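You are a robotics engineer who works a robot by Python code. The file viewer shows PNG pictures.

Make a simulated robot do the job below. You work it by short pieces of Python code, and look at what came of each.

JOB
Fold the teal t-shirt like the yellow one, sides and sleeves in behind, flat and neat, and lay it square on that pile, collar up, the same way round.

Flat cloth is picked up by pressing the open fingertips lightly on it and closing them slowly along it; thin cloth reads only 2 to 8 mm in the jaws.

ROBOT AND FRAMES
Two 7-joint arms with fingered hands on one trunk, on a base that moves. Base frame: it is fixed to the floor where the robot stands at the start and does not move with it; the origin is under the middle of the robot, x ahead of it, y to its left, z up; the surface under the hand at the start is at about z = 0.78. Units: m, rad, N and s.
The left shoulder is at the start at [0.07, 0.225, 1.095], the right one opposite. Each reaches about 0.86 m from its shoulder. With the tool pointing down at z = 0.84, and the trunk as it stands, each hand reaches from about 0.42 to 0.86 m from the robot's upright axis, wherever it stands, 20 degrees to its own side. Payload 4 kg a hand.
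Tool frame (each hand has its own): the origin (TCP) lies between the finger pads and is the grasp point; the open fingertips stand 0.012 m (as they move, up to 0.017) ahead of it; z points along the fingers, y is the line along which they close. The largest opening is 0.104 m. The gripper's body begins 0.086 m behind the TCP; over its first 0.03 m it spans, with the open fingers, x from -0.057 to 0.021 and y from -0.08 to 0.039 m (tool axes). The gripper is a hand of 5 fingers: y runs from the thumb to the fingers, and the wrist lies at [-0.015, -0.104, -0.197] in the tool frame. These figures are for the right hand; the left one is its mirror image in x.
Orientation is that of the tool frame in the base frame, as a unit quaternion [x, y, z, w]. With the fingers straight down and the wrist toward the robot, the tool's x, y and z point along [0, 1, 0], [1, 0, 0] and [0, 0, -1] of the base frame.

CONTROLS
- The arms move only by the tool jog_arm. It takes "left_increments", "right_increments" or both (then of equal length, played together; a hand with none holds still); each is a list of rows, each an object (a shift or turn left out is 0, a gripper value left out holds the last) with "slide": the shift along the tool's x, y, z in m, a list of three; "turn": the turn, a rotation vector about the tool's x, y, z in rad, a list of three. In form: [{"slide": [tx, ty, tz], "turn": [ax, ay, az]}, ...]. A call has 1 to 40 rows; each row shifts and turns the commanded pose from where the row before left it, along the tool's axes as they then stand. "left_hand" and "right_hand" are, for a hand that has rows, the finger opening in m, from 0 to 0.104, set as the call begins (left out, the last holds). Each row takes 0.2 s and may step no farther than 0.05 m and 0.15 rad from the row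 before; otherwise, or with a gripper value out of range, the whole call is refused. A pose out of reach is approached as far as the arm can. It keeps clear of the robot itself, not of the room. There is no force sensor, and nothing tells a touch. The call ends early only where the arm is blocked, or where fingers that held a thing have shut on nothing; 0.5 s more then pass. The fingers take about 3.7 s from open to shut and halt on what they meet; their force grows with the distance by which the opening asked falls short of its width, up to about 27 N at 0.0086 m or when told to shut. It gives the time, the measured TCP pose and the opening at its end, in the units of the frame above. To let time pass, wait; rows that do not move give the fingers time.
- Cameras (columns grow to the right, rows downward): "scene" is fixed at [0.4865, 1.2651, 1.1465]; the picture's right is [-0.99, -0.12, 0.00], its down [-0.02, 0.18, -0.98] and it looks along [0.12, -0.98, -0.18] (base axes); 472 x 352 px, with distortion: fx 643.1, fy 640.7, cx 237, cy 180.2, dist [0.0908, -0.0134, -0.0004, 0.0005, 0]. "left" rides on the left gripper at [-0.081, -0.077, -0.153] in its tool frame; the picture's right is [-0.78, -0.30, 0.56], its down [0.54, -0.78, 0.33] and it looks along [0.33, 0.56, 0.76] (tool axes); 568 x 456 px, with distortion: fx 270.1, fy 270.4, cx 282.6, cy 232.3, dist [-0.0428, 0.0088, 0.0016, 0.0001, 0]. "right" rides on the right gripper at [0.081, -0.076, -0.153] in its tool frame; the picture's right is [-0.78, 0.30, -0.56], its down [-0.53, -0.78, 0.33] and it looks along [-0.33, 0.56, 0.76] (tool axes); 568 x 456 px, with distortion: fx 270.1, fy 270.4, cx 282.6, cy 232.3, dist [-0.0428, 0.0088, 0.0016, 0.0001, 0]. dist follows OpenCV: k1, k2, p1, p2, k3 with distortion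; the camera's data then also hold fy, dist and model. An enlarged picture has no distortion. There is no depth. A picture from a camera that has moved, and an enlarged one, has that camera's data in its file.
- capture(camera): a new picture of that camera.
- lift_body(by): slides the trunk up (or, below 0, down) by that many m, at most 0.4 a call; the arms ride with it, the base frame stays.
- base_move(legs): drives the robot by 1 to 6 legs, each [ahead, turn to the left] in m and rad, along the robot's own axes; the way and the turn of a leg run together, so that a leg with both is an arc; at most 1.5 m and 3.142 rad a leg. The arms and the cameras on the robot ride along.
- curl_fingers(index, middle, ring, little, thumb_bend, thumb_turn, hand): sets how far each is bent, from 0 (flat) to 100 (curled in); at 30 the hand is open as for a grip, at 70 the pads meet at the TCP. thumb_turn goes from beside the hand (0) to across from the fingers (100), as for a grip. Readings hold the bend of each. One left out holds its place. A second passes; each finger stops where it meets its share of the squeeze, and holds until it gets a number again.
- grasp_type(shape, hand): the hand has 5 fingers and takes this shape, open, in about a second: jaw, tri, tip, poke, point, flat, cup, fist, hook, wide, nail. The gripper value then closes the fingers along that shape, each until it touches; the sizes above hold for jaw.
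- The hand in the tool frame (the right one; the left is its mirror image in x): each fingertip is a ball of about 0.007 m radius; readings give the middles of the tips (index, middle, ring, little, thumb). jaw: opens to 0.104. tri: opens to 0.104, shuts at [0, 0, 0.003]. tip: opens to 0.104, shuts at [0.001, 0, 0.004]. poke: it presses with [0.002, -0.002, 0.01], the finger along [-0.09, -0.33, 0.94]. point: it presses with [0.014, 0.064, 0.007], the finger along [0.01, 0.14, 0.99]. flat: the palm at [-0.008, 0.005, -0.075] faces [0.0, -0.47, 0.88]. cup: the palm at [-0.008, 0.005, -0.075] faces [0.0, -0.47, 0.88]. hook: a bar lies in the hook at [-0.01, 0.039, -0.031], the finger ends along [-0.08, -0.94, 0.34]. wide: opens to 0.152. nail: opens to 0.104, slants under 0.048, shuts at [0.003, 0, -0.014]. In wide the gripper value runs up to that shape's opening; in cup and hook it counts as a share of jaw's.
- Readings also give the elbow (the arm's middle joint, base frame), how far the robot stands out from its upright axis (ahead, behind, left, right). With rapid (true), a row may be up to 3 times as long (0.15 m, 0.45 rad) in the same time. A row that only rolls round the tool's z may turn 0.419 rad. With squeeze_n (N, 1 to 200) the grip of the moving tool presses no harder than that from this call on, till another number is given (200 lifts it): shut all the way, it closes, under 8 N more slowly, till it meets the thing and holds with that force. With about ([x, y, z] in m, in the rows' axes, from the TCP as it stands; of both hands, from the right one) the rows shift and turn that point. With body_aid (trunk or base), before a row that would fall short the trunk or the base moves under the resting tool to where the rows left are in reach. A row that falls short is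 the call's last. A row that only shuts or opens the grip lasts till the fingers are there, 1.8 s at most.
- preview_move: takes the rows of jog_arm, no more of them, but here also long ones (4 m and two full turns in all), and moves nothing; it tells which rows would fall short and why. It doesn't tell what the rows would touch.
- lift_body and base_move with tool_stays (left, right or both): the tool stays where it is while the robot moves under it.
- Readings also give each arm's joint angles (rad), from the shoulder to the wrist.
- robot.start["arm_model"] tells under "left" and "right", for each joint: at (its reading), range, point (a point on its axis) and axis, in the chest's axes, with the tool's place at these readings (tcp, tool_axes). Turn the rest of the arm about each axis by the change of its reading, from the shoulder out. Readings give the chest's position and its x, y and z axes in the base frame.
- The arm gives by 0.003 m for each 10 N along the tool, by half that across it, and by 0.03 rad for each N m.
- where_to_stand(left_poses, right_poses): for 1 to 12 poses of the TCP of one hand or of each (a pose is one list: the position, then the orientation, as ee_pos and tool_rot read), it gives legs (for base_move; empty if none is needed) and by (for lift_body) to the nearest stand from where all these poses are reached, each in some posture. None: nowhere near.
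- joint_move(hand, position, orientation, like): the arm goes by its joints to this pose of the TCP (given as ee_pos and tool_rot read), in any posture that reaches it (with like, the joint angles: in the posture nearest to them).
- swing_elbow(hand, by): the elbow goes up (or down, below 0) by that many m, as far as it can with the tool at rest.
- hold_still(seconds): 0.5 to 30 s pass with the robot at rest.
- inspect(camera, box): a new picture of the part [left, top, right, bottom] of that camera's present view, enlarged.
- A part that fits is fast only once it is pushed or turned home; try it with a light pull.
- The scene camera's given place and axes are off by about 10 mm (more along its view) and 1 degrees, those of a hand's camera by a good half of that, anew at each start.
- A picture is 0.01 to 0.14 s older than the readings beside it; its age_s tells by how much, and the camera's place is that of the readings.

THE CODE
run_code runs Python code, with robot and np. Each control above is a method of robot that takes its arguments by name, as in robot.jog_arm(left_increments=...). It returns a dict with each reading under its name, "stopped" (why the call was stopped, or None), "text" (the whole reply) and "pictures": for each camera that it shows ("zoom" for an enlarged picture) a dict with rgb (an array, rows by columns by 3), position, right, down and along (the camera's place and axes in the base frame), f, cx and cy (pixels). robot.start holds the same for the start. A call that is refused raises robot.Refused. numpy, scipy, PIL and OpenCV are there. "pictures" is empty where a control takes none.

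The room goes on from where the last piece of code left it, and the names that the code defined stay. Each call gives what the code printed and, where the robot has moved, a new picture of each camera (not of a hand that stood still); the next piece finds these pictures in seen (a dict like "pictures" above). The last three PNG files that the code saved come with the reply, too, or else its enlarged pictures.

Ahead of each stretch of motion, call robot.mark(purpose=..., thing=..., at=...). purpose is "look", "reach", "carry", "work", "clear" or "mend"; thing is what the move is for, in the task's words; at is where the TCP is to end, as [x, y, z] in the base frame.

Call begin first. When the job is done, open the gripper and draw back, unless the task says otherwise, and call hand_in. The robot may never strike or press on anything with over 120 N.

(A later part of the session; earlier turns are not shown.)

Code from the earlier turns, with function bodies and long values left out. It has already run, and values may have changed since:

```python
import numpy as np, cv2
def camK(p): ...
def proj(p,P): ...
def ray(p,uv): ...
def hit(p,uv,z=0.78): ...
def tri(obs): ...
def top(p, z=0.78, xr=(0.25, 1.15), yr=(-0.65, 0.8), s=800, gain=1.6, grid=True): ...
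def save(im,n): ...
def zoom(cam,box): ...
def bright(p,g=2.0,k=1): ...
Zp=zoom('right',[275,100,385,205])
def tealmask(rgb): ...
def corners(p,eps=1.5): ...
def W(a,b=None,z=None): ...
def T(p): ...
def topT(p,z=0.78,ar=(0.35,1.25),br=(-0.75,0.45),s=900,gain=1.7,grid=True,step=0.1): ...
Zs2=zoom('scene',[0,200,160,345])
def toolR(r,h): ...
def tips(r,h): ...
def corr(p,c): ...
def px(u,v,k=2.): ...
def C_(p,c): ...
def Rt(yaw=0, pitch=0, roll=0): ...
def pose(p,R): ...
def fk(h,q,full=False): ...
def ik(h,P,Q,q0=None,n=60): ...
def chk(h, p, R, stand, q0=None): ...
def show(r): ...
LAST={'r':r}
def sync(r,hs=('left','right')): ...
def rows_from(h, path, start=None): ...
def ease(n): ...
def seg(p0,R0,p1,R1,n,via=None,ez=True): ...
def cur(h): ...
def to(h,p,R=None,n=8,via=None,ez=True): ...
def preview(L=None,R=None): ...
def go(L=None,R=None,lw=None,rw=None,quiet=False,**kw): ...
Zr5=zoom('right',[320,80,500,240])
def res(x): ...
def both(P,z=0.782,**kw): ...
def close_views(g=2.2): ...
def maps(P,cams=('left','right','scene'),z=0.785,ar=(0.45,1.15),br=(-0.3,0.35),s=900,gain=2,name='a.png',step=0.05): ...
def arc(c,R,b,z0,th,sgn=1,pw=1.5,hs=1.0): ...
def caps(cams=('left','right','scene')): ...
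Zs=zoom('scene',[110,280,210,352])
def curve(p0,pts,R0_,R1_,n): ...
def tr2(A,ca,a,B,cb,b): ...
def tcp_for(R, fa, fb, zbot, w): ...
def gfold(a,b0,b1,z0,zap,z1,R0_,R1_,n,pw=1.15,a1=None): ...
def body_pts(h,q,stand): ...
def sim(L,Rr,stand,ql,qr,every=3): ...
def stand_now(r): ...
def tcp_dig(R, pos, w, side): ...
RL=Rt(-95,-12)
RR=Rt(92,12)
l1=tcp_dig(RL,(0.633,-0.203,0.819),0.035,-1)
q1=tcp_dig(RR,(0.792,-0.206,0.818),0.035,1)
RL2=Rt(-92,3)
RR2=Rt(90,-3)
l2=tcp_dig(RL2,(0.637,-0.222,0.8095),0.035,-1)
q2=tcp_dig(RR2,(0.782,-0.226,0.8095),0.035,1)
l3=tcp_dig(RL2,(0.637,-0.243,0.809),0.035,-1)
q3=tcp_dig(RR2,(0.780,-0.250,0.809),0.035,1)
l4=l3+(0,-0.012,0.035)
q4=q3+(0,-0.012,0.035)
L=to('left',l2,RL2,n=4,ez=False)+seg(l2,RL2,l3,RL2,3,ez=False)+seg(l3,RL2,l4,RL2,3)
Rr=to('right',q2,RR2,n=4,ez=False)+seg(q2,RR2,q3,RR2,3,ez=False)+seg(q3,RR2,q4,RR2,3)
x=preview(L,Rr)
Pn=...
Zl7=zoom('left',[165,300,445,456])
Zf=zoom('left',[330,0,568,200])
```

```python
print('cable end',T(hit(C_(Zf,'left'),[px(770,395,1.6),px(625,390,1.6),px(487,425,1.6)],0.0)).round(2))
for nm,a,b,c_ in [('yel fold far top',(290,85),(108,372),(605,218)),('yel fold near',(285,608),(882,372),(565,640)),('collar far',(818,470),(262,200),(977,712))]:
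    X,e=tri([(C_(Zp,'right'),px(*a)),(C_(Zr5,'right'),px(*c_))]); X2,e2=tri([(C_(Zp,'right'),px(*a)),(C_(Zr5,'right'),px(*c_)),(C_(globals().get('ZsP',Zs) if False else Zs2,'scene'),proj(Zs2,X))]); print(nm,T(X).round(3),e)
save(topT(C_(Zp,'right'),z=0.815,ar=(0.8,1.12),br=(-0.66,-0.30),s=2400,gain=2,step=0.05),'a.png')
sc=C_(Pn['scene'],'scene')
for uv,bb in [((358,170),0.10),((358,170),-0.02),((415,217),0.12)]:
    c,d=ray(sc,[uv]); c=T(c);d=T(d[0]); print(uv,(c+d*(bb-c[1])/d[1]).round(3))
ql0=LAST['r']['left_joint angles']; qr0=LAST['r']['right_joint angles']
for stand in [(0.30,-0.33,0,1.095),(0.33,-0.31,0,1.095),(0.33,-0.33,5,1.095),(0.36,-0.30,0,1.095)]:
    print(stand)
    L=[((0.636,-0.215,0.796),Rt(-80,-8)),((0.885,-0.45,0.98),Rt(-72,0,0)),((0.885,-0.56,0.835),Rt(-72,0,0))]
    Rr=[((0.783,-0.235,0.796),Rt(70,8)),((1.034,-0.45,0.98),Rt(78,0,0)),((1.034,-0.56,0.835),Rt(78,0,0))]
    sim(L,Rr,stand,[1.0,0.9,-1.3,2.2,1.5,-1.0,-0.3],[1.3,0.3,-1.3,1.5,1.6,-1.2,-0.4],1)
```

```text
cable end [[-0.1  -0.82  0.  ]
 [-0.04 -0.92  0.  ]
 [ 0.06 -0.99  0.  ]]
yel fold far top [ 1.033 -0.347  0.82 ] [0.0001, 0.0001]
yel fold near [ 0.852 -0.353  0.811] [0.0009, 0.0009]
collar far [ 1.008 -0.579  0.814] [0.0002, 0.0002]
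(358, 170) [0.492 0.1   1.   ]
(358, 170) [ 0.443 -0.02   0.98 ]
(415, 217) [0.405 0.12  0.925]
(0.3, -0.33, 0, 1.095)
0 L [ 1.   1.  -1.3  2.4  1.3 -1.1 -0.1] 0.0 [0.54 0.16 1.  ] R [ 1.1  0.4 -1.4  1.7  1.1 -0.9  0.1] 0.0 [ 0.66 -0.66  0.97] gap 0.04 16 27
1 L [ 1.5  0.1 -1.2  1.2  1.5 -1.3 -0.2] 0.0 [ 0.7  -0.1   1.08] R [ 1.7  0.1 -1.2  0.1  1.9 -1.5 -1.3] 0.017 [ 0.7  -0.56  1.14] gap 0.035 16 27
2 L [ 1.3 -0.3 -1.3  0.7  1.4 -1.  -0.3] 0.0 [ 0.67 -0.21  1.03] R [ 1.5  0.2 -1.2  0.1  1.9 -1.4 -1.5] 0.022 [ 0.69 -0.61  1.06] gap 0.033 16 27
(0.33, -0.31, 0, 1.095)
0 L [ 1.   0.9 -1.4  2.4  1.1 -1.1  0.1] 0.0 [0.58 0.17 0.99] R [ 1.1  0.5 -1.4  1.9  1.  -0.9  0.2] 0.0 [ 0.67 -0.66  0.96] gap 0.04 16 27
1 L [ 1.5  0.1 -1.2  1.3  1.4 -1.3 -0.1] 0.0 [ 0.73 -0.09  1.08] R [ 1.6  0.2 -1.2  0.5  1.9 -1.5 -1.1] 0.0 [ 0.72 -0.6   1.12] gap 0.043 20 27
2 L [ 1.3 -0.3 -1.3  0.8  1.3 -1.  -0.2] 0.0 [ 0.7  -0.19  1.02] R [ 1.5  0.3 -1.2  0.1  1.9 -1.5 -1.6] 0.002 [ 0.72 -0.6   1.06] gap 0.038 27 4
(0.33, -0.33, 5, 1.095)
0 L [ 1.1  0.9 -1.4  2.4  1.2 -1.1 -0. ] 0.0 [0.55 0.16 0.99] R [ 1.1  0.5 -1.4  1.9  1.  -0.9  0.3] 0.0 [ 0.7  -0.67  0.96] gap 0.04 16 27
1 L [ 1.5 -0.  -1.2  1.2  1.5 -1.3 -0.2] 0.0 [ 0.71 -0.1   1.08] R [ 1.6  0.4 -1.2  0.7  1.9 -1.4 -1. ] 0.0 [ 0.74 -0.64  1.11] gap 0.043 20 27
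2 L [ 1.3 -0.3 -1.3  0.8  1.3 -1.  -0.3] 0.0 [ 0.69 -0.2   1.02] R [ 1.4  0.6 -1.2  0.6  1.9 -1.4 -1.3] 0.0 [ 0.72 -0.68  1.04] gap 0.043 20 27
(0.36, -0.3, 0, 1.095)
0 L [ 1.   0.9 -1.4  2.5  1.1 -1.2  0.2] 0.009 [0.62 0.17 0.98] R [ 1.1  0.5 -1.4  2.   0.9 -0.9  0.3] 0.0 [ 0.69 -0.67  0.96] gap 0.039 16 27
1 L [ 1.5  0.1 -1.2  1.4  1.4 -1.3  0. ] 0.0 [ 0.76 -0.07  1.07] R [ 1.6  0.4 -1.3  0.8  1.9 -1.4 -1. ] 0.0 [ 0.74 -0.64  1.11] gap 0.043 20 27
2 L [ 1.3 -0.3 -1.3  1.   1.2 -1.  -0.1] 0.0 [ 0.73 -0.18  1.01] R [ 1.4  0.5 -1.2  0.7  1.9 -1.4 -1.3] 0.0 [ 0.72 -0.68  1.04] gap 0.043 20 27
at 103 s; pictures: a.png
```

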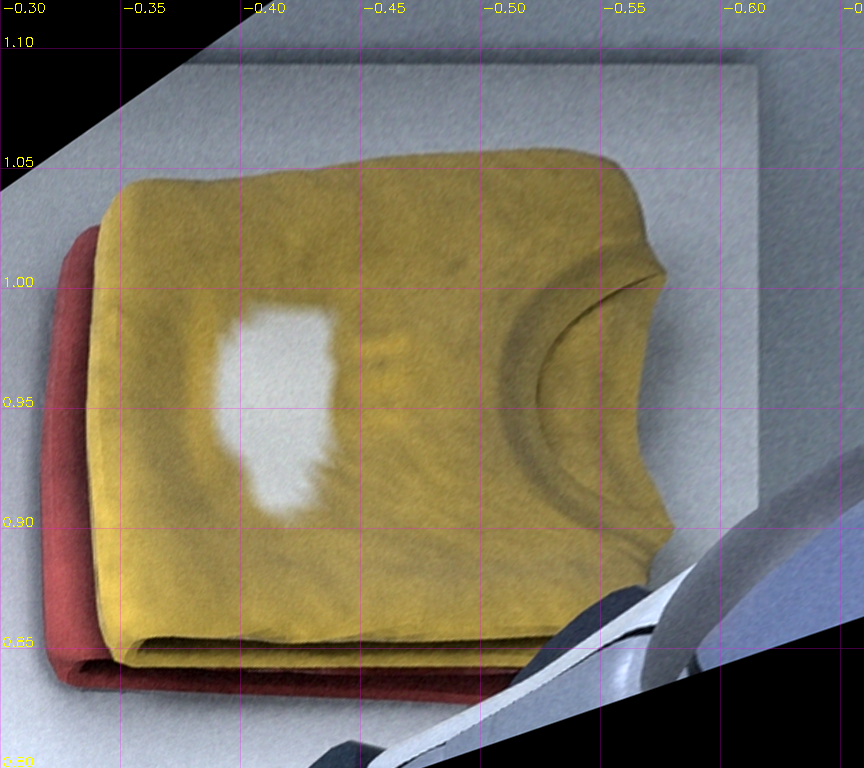

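```python
L=to('left',(0.648,0.068,0.875),Rt(-80),n=10,via=(0.64,-0.15,0.885)); Rr=to('right',(0.797,0.052,0.875),Rt(80),n=10,via=(0.79,-0.16,0.885))
x=preview(L,Rr)
if 'every row' in x['text']:
    robot.mark(purpose='reach',thing='folded teal t-shirt, open end',at=W(0.64,-0.235,0.875).tolist())
    r=go(L,Rr,lw=0.05,rw=0.05)
    PB2=caps()
    maps(PB2,z=0.805,ar=(0.55,0.9),br=(-0.32,0.08),s=1500,step=0.05,name='c.png')
    st=stand_now(r); print(st)
    tg=np.array([0.268,-0.305]); d=tg-np.array(st[:2]); head=np.degrees(np.arctan2(-d[1],-d[0])); print(d,head)
    legs=[[0.0,float(np.radians(head-st[2]))],[-float(np.linalg.norm(d)),0.0],[0.0,float(np.radians(-head))]]; print(legs)
```

```text
every row is in reach
left fingertips at the last pose, as now bent (base frame): [[0.596, 0.257, 0.871], [0.611, 0.265, 0.87], [0.624, 0.273, 0.874], [0.639, 0.279, 0.886], [0.576, 0.303, 0.871]]
right fingertips at the last pose, as now bent (base frame): [[0.725, 0.336, 0.872], [0.742, 0.339, 0.872], [0.758, 0.342, 0.875], [0.772, 0.346, 0.887], [0.739, 0.287, 0.873]]
left err mm [ 0.3  1.4 -1. ] rot [-0.41 -0.23 -0.03]
right err mm [ 0.7 -1.8  0.1] rot [ 0.45  0.15 -0.  ]
left T [0.6483 0.0694 0.874 ] y [ 0.174 -0.985  0.007] z [-0.003 -0.008 -1.   ] w 0.0476 q [1.335, 0.909, -1.395, 2.258, 1.534, -1.004, -0.133] el [0.54 0.47 1.05]
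right T [0.7977 0.0502 0.8751] y [ 0.174  0.985 -0.008] z [-0.004 -0.007 -1.   ] w 0.0484 q [1.3, 0.382, -1.271, 1.599, 1.452, -1.143, -0.211] el [ 0.67 -0.33  1.02]
t 106.0 stopped None base (array([ 0.277, -0.019]), np.float64(2.7)) chest [0.2684, 0.0751, 1.0951] [0.59, 0.27, 0.54, 0.4]
(np.float64(0.2781062623976022), np.float64(-0.018316026185721132), np.float64(2.6557010627946305), np.float64(1.0951))
[-0.01010626 -0.28668397] 87.98102946470355
[[0.0, 1.4892079159587421], [-0.28686205287837446, 0.0], [0.0, -1.5355586434532211]]
at 106 s; pictures: scene, right, left, c.png
```

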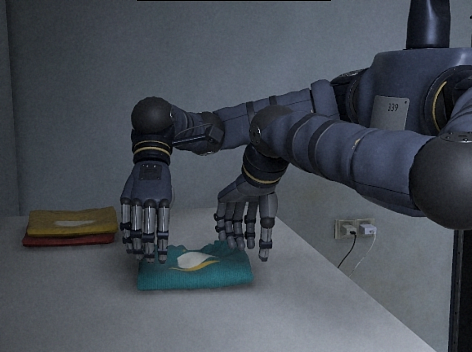

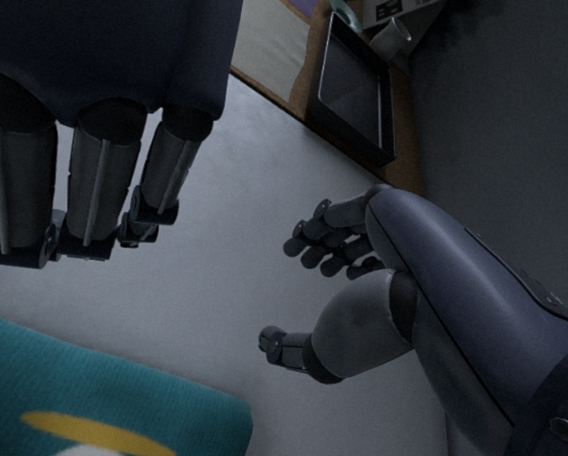

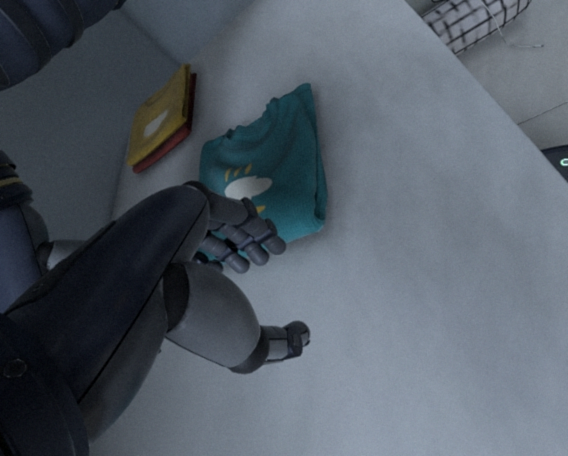

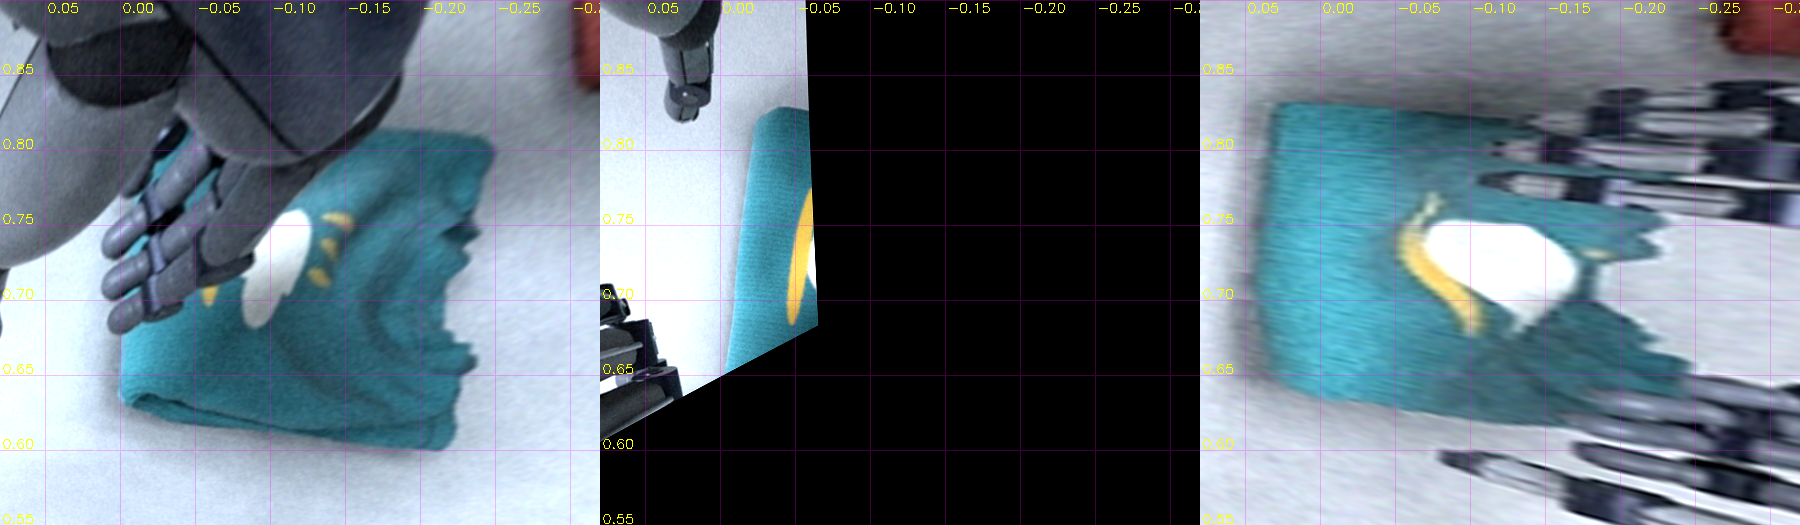

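```python
r=robot.base_move(legs=legs); show(r); sync(r); LAST['r']=r
Pn=caps(); maps(Pn,z=0.8,ar=(0.55,0.9),br=(-0.32,0.08),s=1500,step=0.05,name='c.png')
```

```text
left T [ 0.6424 -0.2476  0.8738] y [ 0.094 -0.995  0.008] z [-0.001 -0.008 -1.   ] w 0.0476 q [1.333, 0.908, -1.395, 2.255, 1.534, -1.005, -0.133] el [0.57 0.16 1.05]
right T [ 0.789  -0.279   0.8753] y [ 0.252  0.968 -0.008] z [-0.004 -0.007 -1.   ] w 0.0484 q [1.3, 0.382, -1.269, 1.6, 1.45, -1.143, -0.213] el [ 0.63 -0.65  1.02]
t 115.5 stopped None base (array([ 0.264, -0.304]), np.float64(-2.0)) chest [0.3521, -0.1997, 1.0951] [0.59, 0.27, 0.54, 0.4]
at 116 s; pictures: scene, right, left, c.png
```

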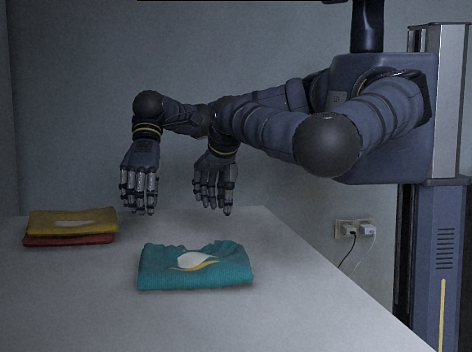

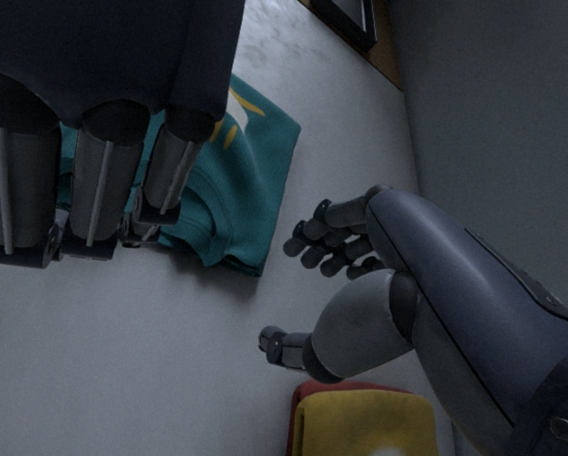

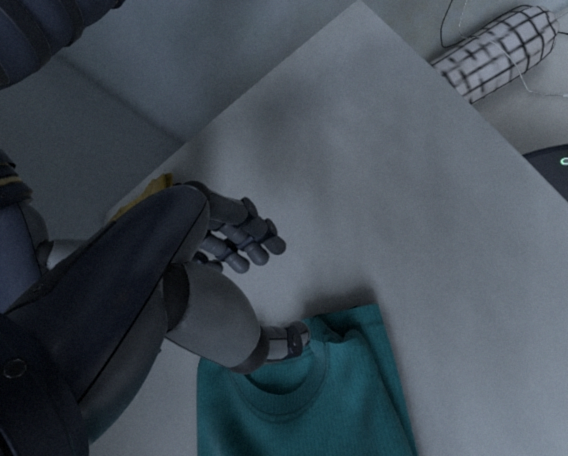

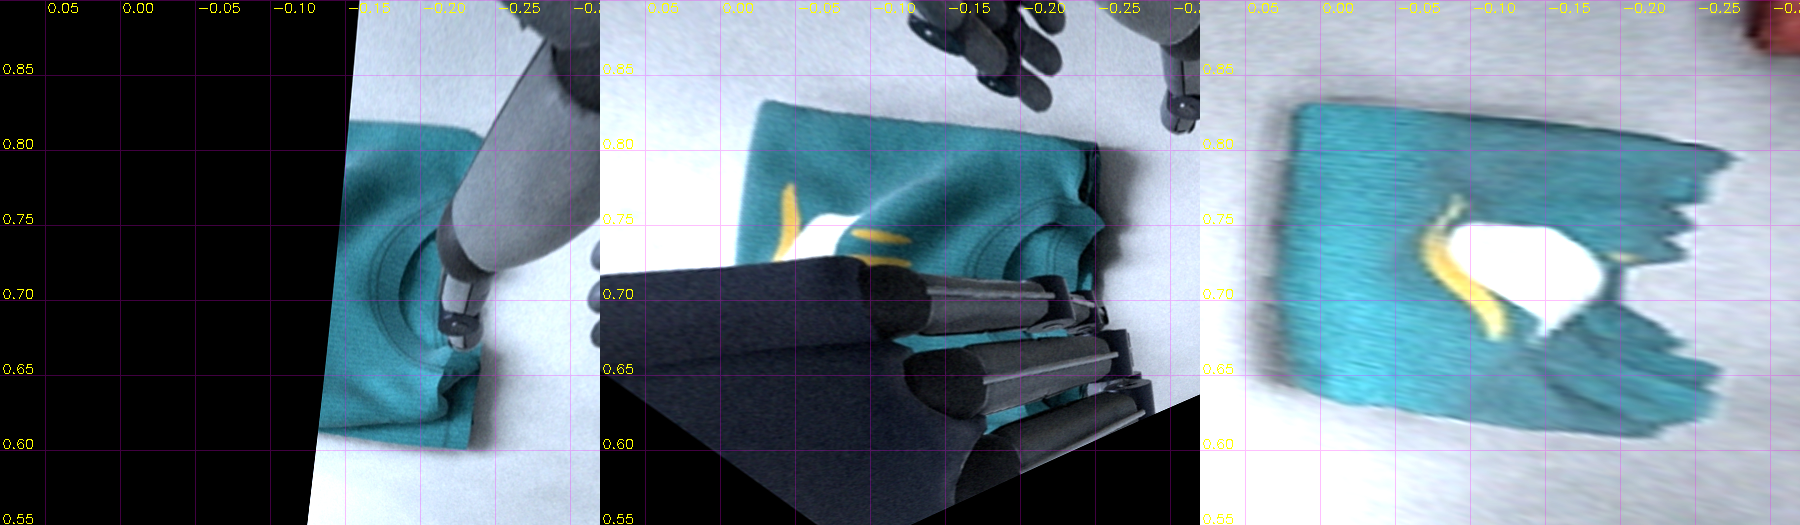

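```python
Za=zoom('right',[160,190,300,300]); save(bright(Za,3.0,2),'a.png')
Zb=zoom('left',[280,280,410,390]); save(bright(Zb,2.6,2),'b.png')
Zy=zoom('right',[275,360,455,456])
a=topT(C_(Za,'right'),z=0.8,ar=(0.72,0.84),br=(-0.29,-0.17),s=4500,step=0.02,gain=3); b=topT(C_(Zb,'left'),z=0.8,ar=(0.58,0.70),br=(-0.27,-0.15),s=4500,step=0.02,gain=2.6); c=topT(C_(Zy,'right'),z=0.815,ar=(0.82,1.08),br=(-0.45,-0.30),s=2080,step=0.05,gain=2.6)
save(np.hstack([a[:535],b[:535],c[:535]]),'c.png')
```

```text
at 116 s; pictures: a.png, b.png, c.png
```

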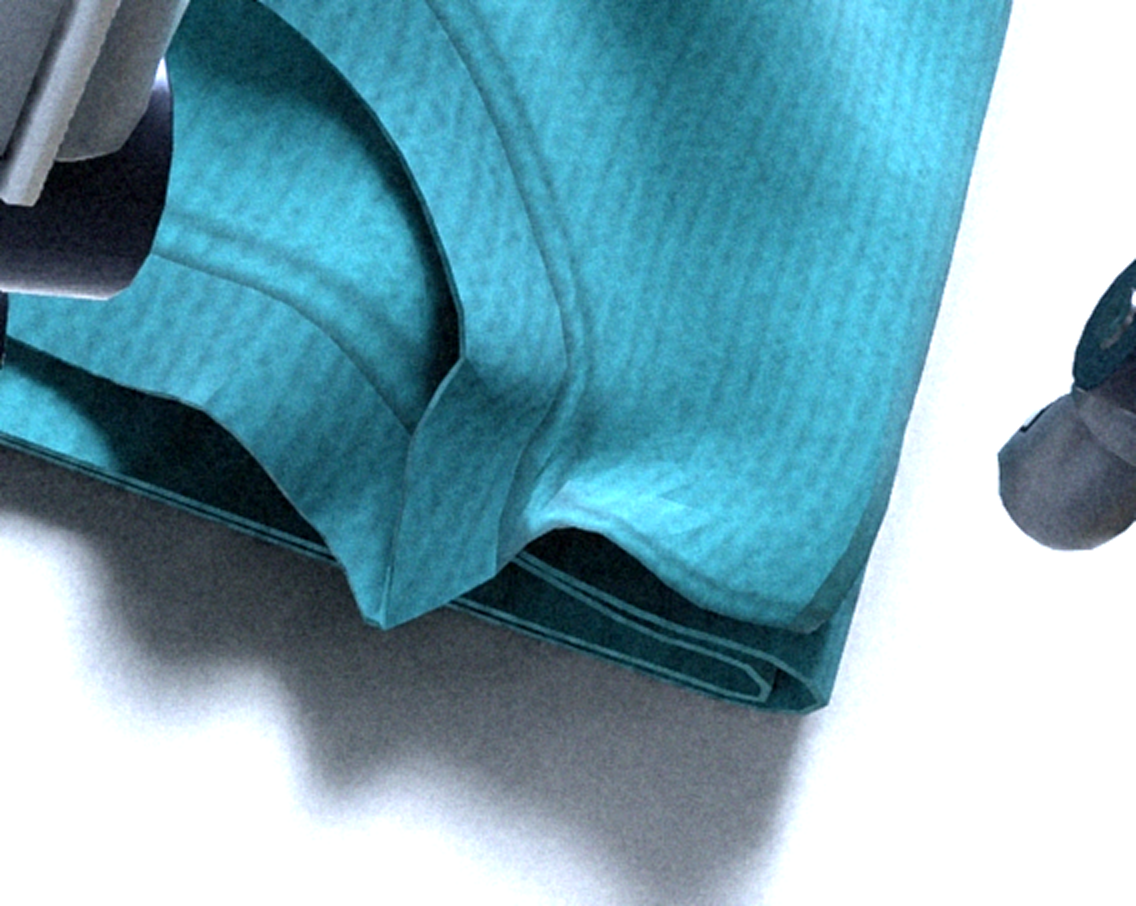

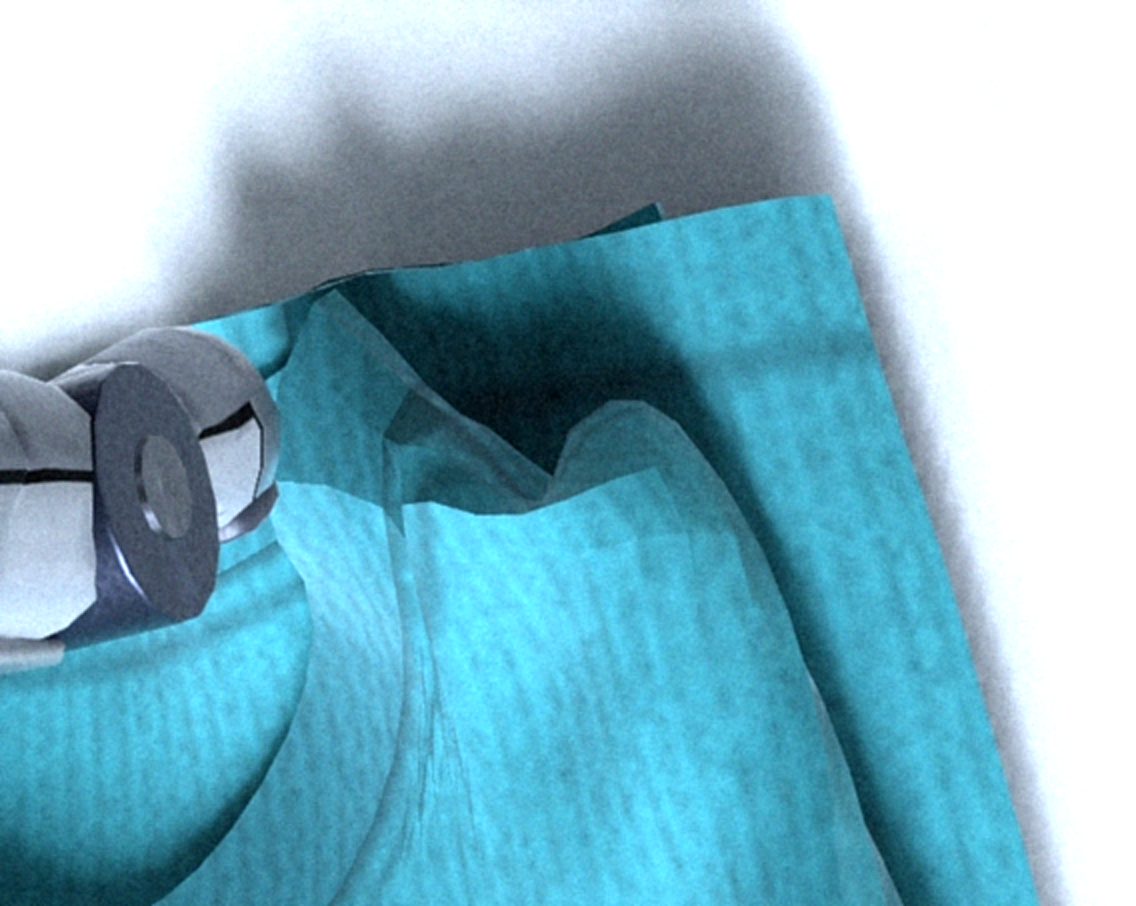

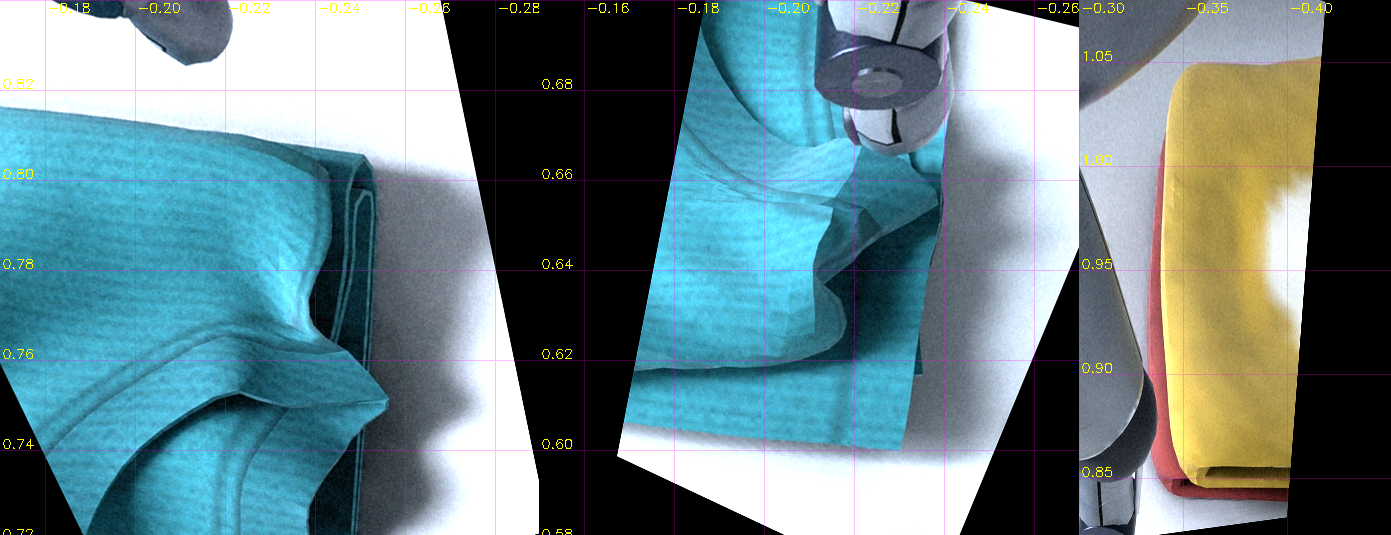

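```python
wg=0.048
RLg=Rt(-84,-7); RRg=Rt(70,7)
inL=np.array([0.631,-0.191,0.7945]); inR=np.array([0.785,-0.209,0.7945])
la=tcp_dig(RLg,inL+(0.014,0.012,0.026),wg,-1); lb=tcp_dig(RLg,inL+(0.002,0.002,0.011),wg,-1); lg=tcp_dig(RLg,inL,wg,-1)
ra=tcp_dig(RRg,inR+(0,0,0.028),wg,1); rg=tcp_dig(RRg,inR,wg,1)
L=to('left',la,RLg,n=6,via=la+(0,0,0.03))+seg(la,RLg,lb,RLg,3,ez=False)+seg(lb,RLg,lg,RLg,2,ez=False)
Rr=to('right',ra,RRg,n=6,via=ra+(0,0,0.03))+seg(ra,RRg,rg,RRg,5,ez=False)
Lc=[];Rc=[]
for i in range(1,9):
    w=wg+(0.004-wg)*i/8; pit=np.degrees(np.arcsin(0.0072/(w+0.014))); pit=min(pit,15)
    Lc.append((tcp_dig(Rt(-84,-pit),inL,w,-1),Rt(-84,-pit))); Rc.append((tcp_dig(Rt(70,pit),inR,w,1),Rt(70,pit)))
x=preview(L+Lc,Rr+Rc)
if 'every row' in x['text']:
    robot.mark(purpose='reach',thing='folded teal t-shirt, both corners of the open end',at=W(lg).tolist())
    r=go(L,Rr)
    for h in ('left','right'): print(T(tips(r,h)).round(4))
    save(np.hstack([bright(zoom('left',[200,180,400,380]),2.3,1.3),bright(zoom('right',[160,170,360,370]),2.8,1.3)]),'a.png')
    save(bright(zoom('scene',[125,205,275,310]),1.9,2),'b.png')
```

```text
every row is in reach
left fingertips at the last pose, as now bent (base frame): [[0.67, -0.009, 0.783], [0.685, -0.002, 0.783], [0.701, 0.003, 0.787], [0.717, 0.006, 0.798], [0.649, 0.05, 0.801]]
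right fingertips at the last pose, as now bent (base frame): [[0.804, 0.086, 0.8], [0.821, 0.086, 0.8], [0.837, 0.086, 0.804], [0.852, 0.083, 0.816], [0.809, 0.023, 0.784]]
left err mm [-0.1 -0.6  1.9] rot [-0.05 -0.08  0.06]
right err mm [-0.1  0.4  3. ] rot [-0.34 -0.06 -0.26]
left T [ 0.6342 -0.2226  0.7961] y [ 0.103 -0.987 -0.121] z [-0.014  0.12  -0.993] w 0.0481 q [1.216, 0.904, -1.501, 2.232, 1.335, -1.018, -0.127] el [0.56 0.16 1.02]
right T [ 0.7742 -0.2379  0.7972] y [0.335 0.934 0.128] z [ 0.045  0.12  -0.992] w 0.0487 q [1.107, 0.367, -1.326, 1.648, 1.19, -0.894, -0.068] el [ 0.61 -0.64  0.96]
t 118.2 stopped None base (array([ 0.264, -0.304]), np.float64(-1.9)) chest [0.3516, -0.2001, 1.0953] [0.57, 0.27, 0.54, 0.39]
[[ 0.6318 -0.2531  0.7872]
 [ 0.6489 -0.2522  0.7886]
 [ 0.6644 -0.2526  0.7916]
 [ 0.6811 -0.2541  0.8037]
 [ 0.6304 -0.1891  0.7976]]
[[ 0.7789 -0.2048  0.7976]
 [ 0.7951 -0.2118  0.7973]
 [ 0.8103 -0.2165  0.8015]
 [ 0.8251 -0.2216  0.8136]
 [ 0.7648 -0.269   0.79  ]]
at 118 s; pictures: scene, right, left, a.png, b.png
```

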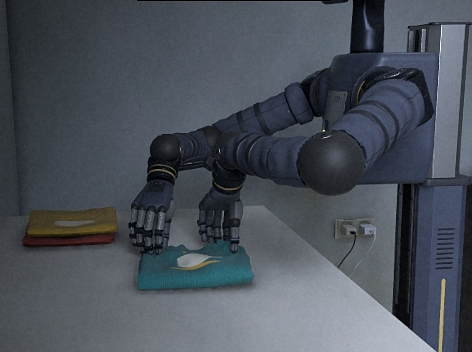

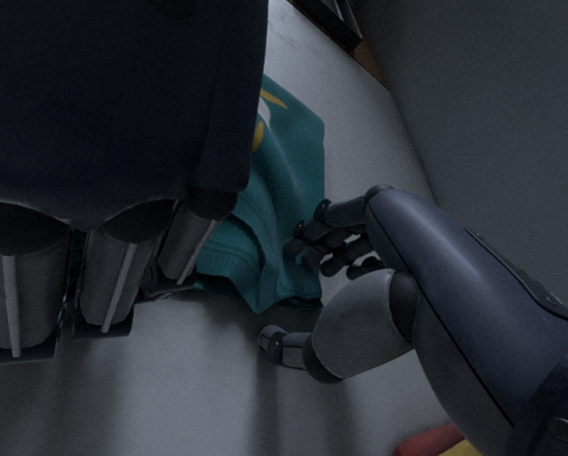

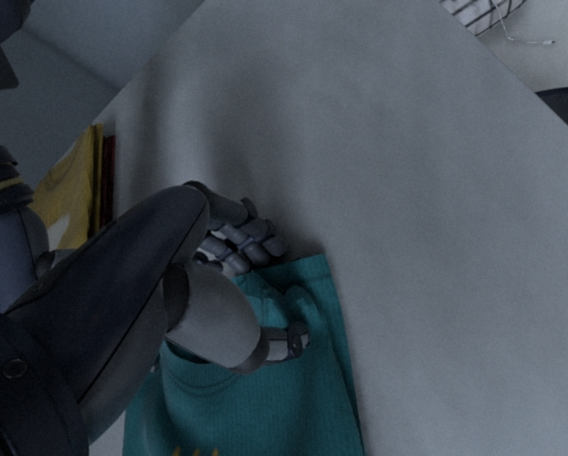

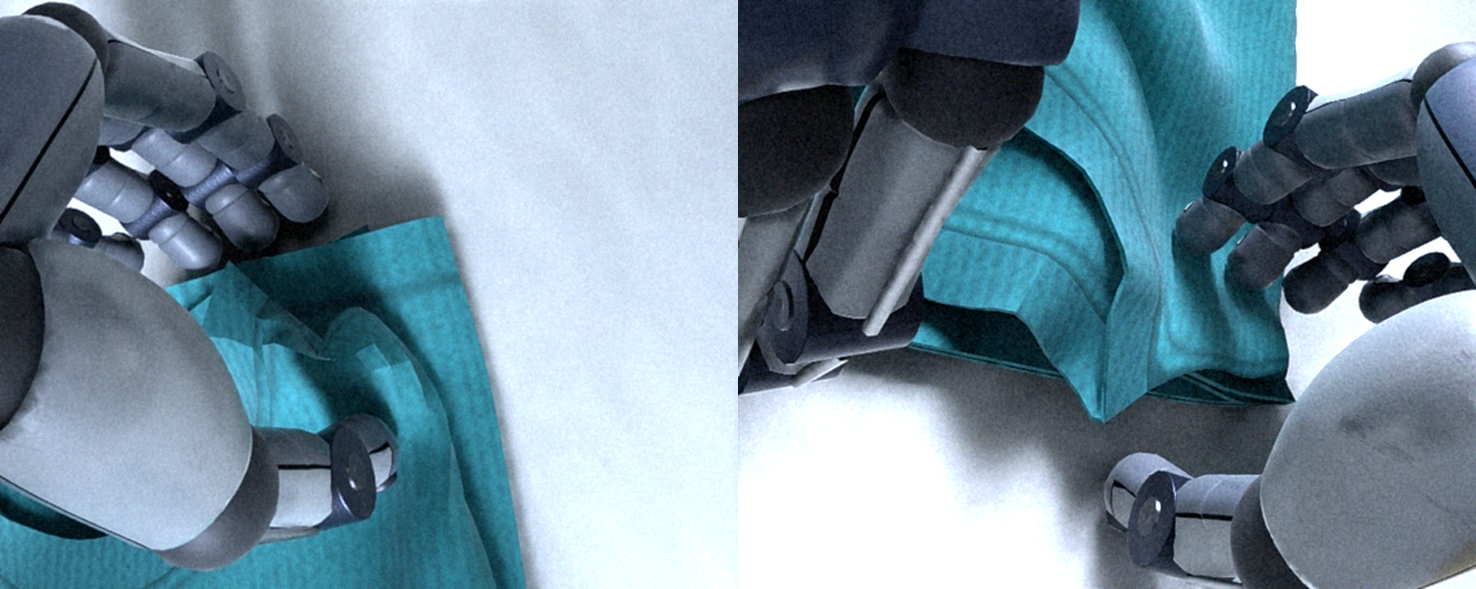

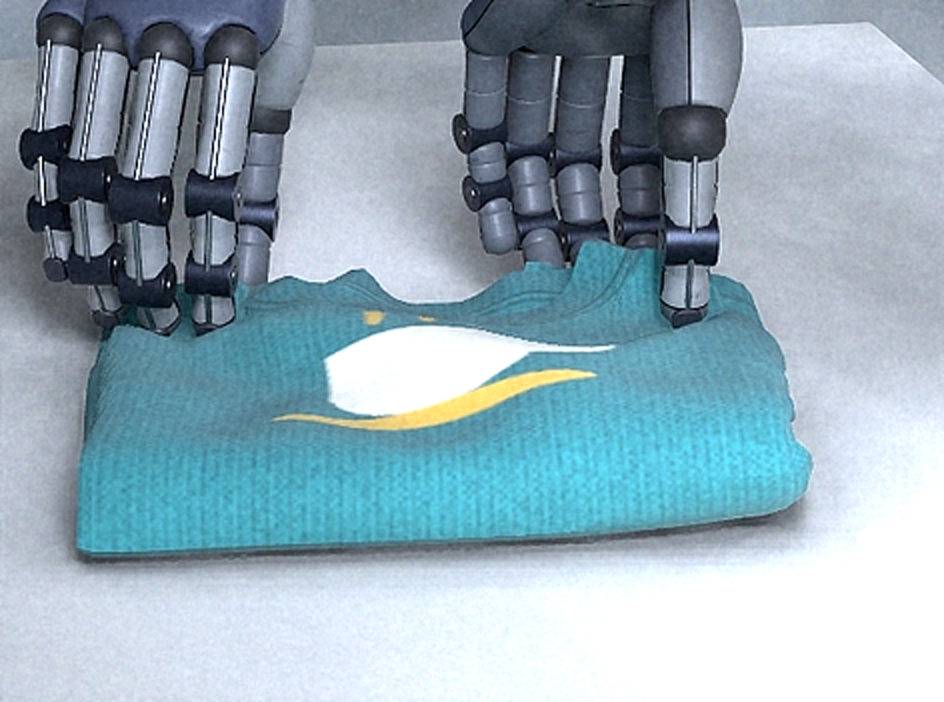

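```python
inL=np.array([0.631,-0.191,0.7952]); inR=np.array([0.785,-0.209,0.7952])
Lc=[];Rc=[]
for i in range(1,9):
    w=wg+(0.005-wg)*i/8
    pl_=min(np.degrees(np.arcsin(0.0078/(w+0.014))),16); pr_=min(np.degrees(np.arcsin(0.0092/(w+0.014))),17)
    Lc.append((tcp_dig(Rt(-84,-pl_),inL,w,-1),Rt(-84,-pl_))); Rc.append((tcp_dig(Rt(70,pr_),inR,w,1),Rt(70,pr_)))
robot.mark(purpose='work',thing='folded teal t-shirt, pinch both corners of the open end',at=W(Lc[-1][0]).tolist())
r=go(Lc+[Lc[-1]]*3,Rc+[Rc[-1]]*3,lw=0.0,rw=0.0,squeeze_n=12)
for h in ('left','right'): print(T(tips(r,h)).round(4),r[h+'_bend'])
a=np.hstack([bright(zoom('left',[200,180,400,380]),2.3,1.1),bright(zoom('right',[160,170,360,370]),2.8,1.1)])
robot.mark(purpose='carry',thing='folded teal t-shirt',at=W(0.885,-0.55,0.835).tolist())
pl,Rl=cur('left'); pr,Rq=cur('right')
r=go(to('left',pl+(0,0.003,0.035),Rt(-84,-10),n=4),to('right',pr+(0,0.003,0.035),Rt(70,10),n=4))
for h in ('left','right'): print(T(tips(r,h)).round(4),r[h+'_bend'])
b=np.hstack([bright(zoom('left',[200,180,400,380]),2.3,1.1),bright(zoom('right',[160,170,360,370]),2.8,1.1)])
save(np.vstack([a,b]),'a.png')
save(bright(zoom('scene',[125,205,275,310]),1.9,2),'b.png')
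```

```text
left err mm [-0.5 -0.5  0.7] rot [0.24 0.13 0.06]
right err mm [-0.3  1.1  4. ] rot [-0.25  0.09 -0.01]
left T [ 0.6315 -0.2015  0.7966] y [ 0.099 -0.955 -0.28 ] z [-0.027  0.278 -0.96 ] w 0.0 q [1.272, 0.862, -1.529, 2.231, 1.328, -1.182, -0.072] el [0.57 0.15 1.03]
right T [ 0.7812 -0.2174  0.7998] y [0.327 0.897 0.297] z [ 0.1    0.279 -0.955] w 0.0 q [1.026, 0.377, -1.285, 1.644, 1.178, -0.721, -0.129] el [ 0.6  -0.64  0.94]
t 120.9 stopped None base (array([ 0.264, -0.304]), np.float64(-1.9)) chest [0.3513, -0.2002, 1.0951] [0.57, 0.27, 0.53, 0.4]
[[ 0.6247 -0.2048  0.7911]
 [ 0.643  -0.2027  0.7918]
 [ 0.6593 -0.2012  0.7958]
 [ 0.6747 -0.2029  0.8076]
 [ 0.6308 -0.1851  0.797 ]] [69.0, 70.0, 71.0, 72.0, 69.0, 100.0]
[[ 0.7762 -0.2094  0.7961]
 [ 0.7943 -0.2157  0.7974]
 [ 0.8075 -0.2268  0.7986]
 [ 0.8214 -0.2337  0.812 ]
 [ 0.7762 -0.2273  0.7938]] [70.0, 70.0, 71.0, 72.0, 67.0, 100.0]
left err mm [0.5 0.2 0.8] rot [0.22 0.09 0.22]
right err mm [ 0.1  0.1 -0.1] rot [-0.1   0.05 -0.02]
left T [ 0.6326 -0.1979  0.8317] y [ 0.099 -0.979 -0.177] z [-0.017  0.177 -0.984] w 0.0 q [1.319, 0.958, -1.477, 2.278, 1.449, -1.115, -0.138] el [0.55 0.17 1.04]
right T [ 0.7816 -0.2154  0.8307] y [0.336 0.925 0.175] z [ 0.059  0.165 -0.985] w 0.0 q [1.152, 0.325, -1.3, 1.635, 1.21, -0.892, -0.037] el [ 0.62 -0.63  0.97]
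t 122.3 stopped None base (array([ 0.264, -0.304]), np.float64(-1.9)) chest [0.3522, -0.1998, 1.0946] [0.57, 0.27, 0.55, 0.38]
[[ 0.627  -0.2015  0.8268]
 [ 0.6441 -0.1995  0.8271]
 [ 0.6607 -0.1951  0.8298]
 [ 0.6756 -0.1981  0.8432]
 [ 0.6319 -0.1824  0.8305]] [69.0, 70.0, 71.0, 72.0, 69.0, 100.0]
[[ 0.7765 -0.208   0.8276]
 [ 0.7934 -0.2153  0.8265]
 [ 0.8067 -0.2243  0.8304]
 [ 0.8224 -0.2301  0.8431]
 [ 0.7764 -0.2259  0.8261]] [70.0, 70.0, 72.0, 72.0, 67.0, 100.0]
at 123 s; pictures: scene, right, left, a.png, b.png
```

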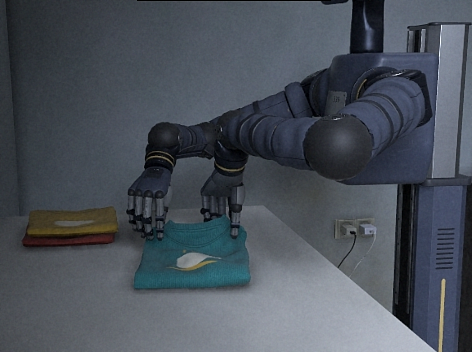

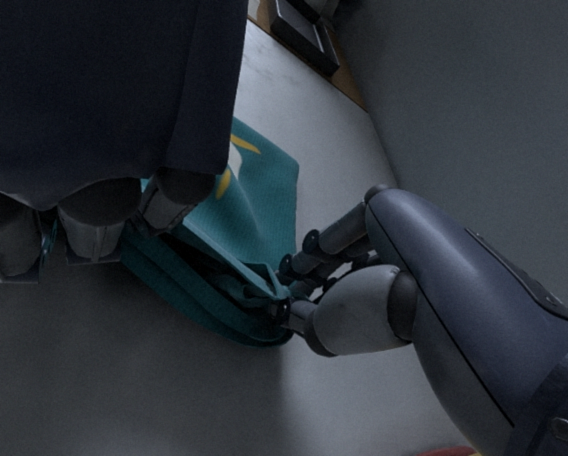

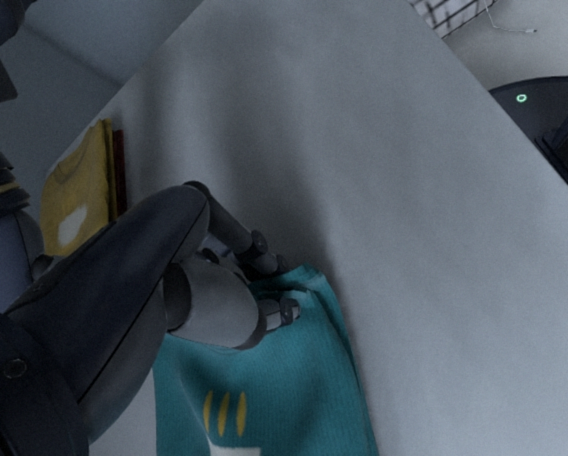

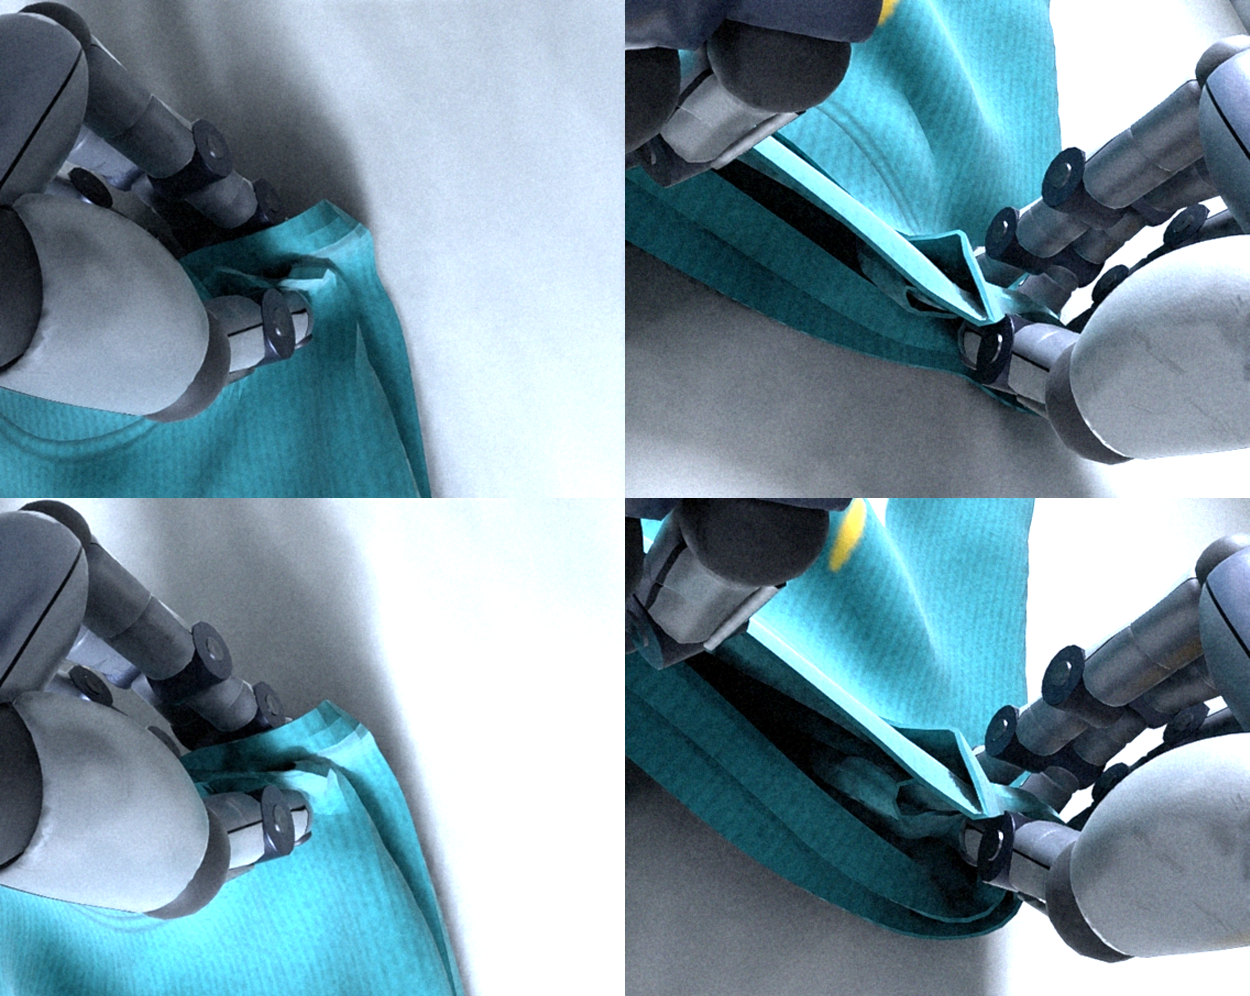

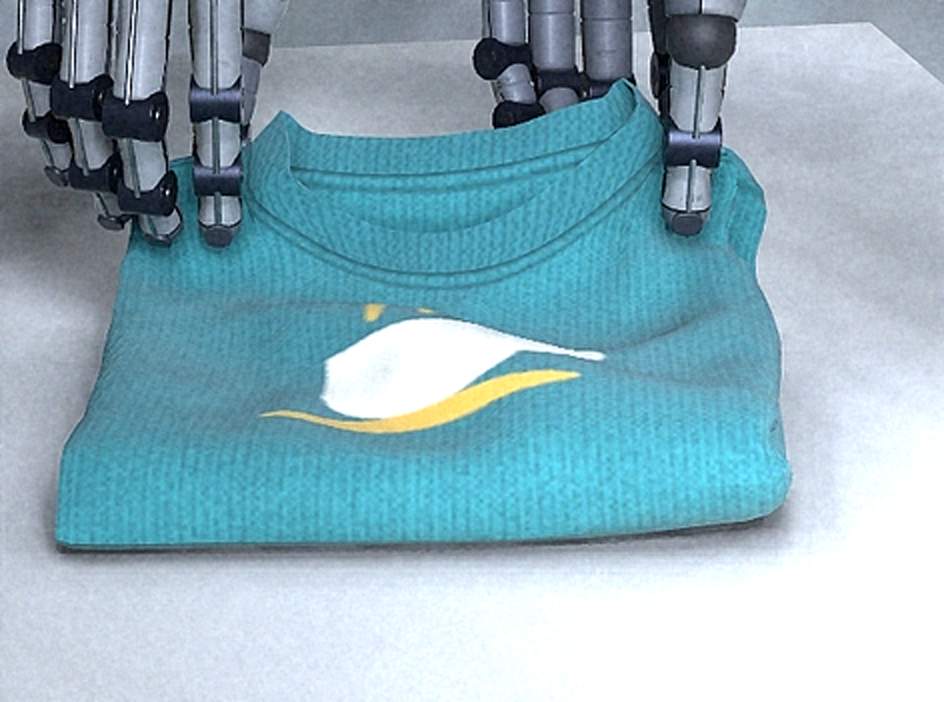

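```python
print(cur('left'),cur('right'))
P=caps()
for c in P: save(P[c]['rgb'],'now_'+c+'.png') if False else None
print(P.keys())
print(LAST['r']['text'])
```

```text
(array([ 0.63205539, -0.19804141,  0.83094586]), array([[ 0.90333529,  0.42241864, -0.0744838 ],
       [ 0.42893513, -0.8896116 ,  0.15686253],
       [ 0.        , -0.17364818, -0.98480775]])) (array([ 0.78154279, -0.2154986 ,  0.83076954]), array([[-0.99994517,  0.01031269,  0.00181841],
       [ 0.01047178,  0.98475376,  0.17363866],
       [ 0.        ,  0.17364818, -0.98480775]]))
dict_keys(['left', 'right', 'scene'])
t: 122.3
left_ee_pos: [0.6624, 0.0235, 0.8317]
left_tool_rot: [0.972, 0.217, -0.019, -0.087]
left_width: 0.0
left_shape: jaw
left_bend: [69.0, 70.0, 71.0, 72.0, 69.0, 100.0]
left_fingertips: [[-0.0059, 0.0039, 0.0043], [0.0113, 0.0036, 0.004], [0.0282, 0.0004, 0.0019], [0.0428, 0.0025, -0.0121], [0.0009, -0.015, 0.0039]]
left_joint angles: [1.319, 0.958, -1.477, 2.278, 1.449, -1.115, -0.138]
left_elbow: [0.464, 0.342, 1.045]
right_ee_pos: [0.8088, 0.0565, 0.8307]
right_tool_rot: [0.005, 0.996, 0.088, 0.0]
right_width: 0.0
right_shape: jaw
right_bend: [70.0, 70.0, 72.0, 72.0, 67.0, 100.0]
right_fingertips: [[0.0073, 0.0045, 0.004], [-0.011, 0.0033, 0.0048], [-0.0266, 0.0001, 0.0003], [-0.0433, 0.0022, -0.0122], [0.0013, -0.0123, 0.0025]]
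right_joint angles: [1.152, 0.325, -1.3, 1.635, 1.21, -0.892, -0.037]
right_elbow: [0.792, -0.388, 0.97]
left joints allow a turn about the tool's z of: [1.745, -0.873]
right joints allow a turn about the tool's z of: [1.571, -2.269]
trunk travel left (down, up): [-0.59, 0.35]
robot x, y, heading: [0.3501, -0.1991, 0.305]
stands out: [0.57, 0.27, 0.55, 0.38]
chest position: [0.3522, -0.1998, 1.0946]
chest axes: [[0.9538, 0.3005, -0.0003], [-0.3005, 0.9538, 0.0], [0.0002, 0.0001, 1.0]]
at 123 s; pictures: none, as the robot has not moved
```

```python
from PIL import Image
Image.fromarray(P['left']['rgb']).resize((1136,912),Image.LANCZOS).save('l.png')
Image.fromarray(P['right']['rgb']).resize((1136,912),Image.LANCZOS).save('r.png')
Image.fromarray(P['scene']['rgb']).resize((1416,1056),Image.LANCZOS).save('s.png')
```

```text
at 123 s; pictures: l.png, r.png, s.png
```

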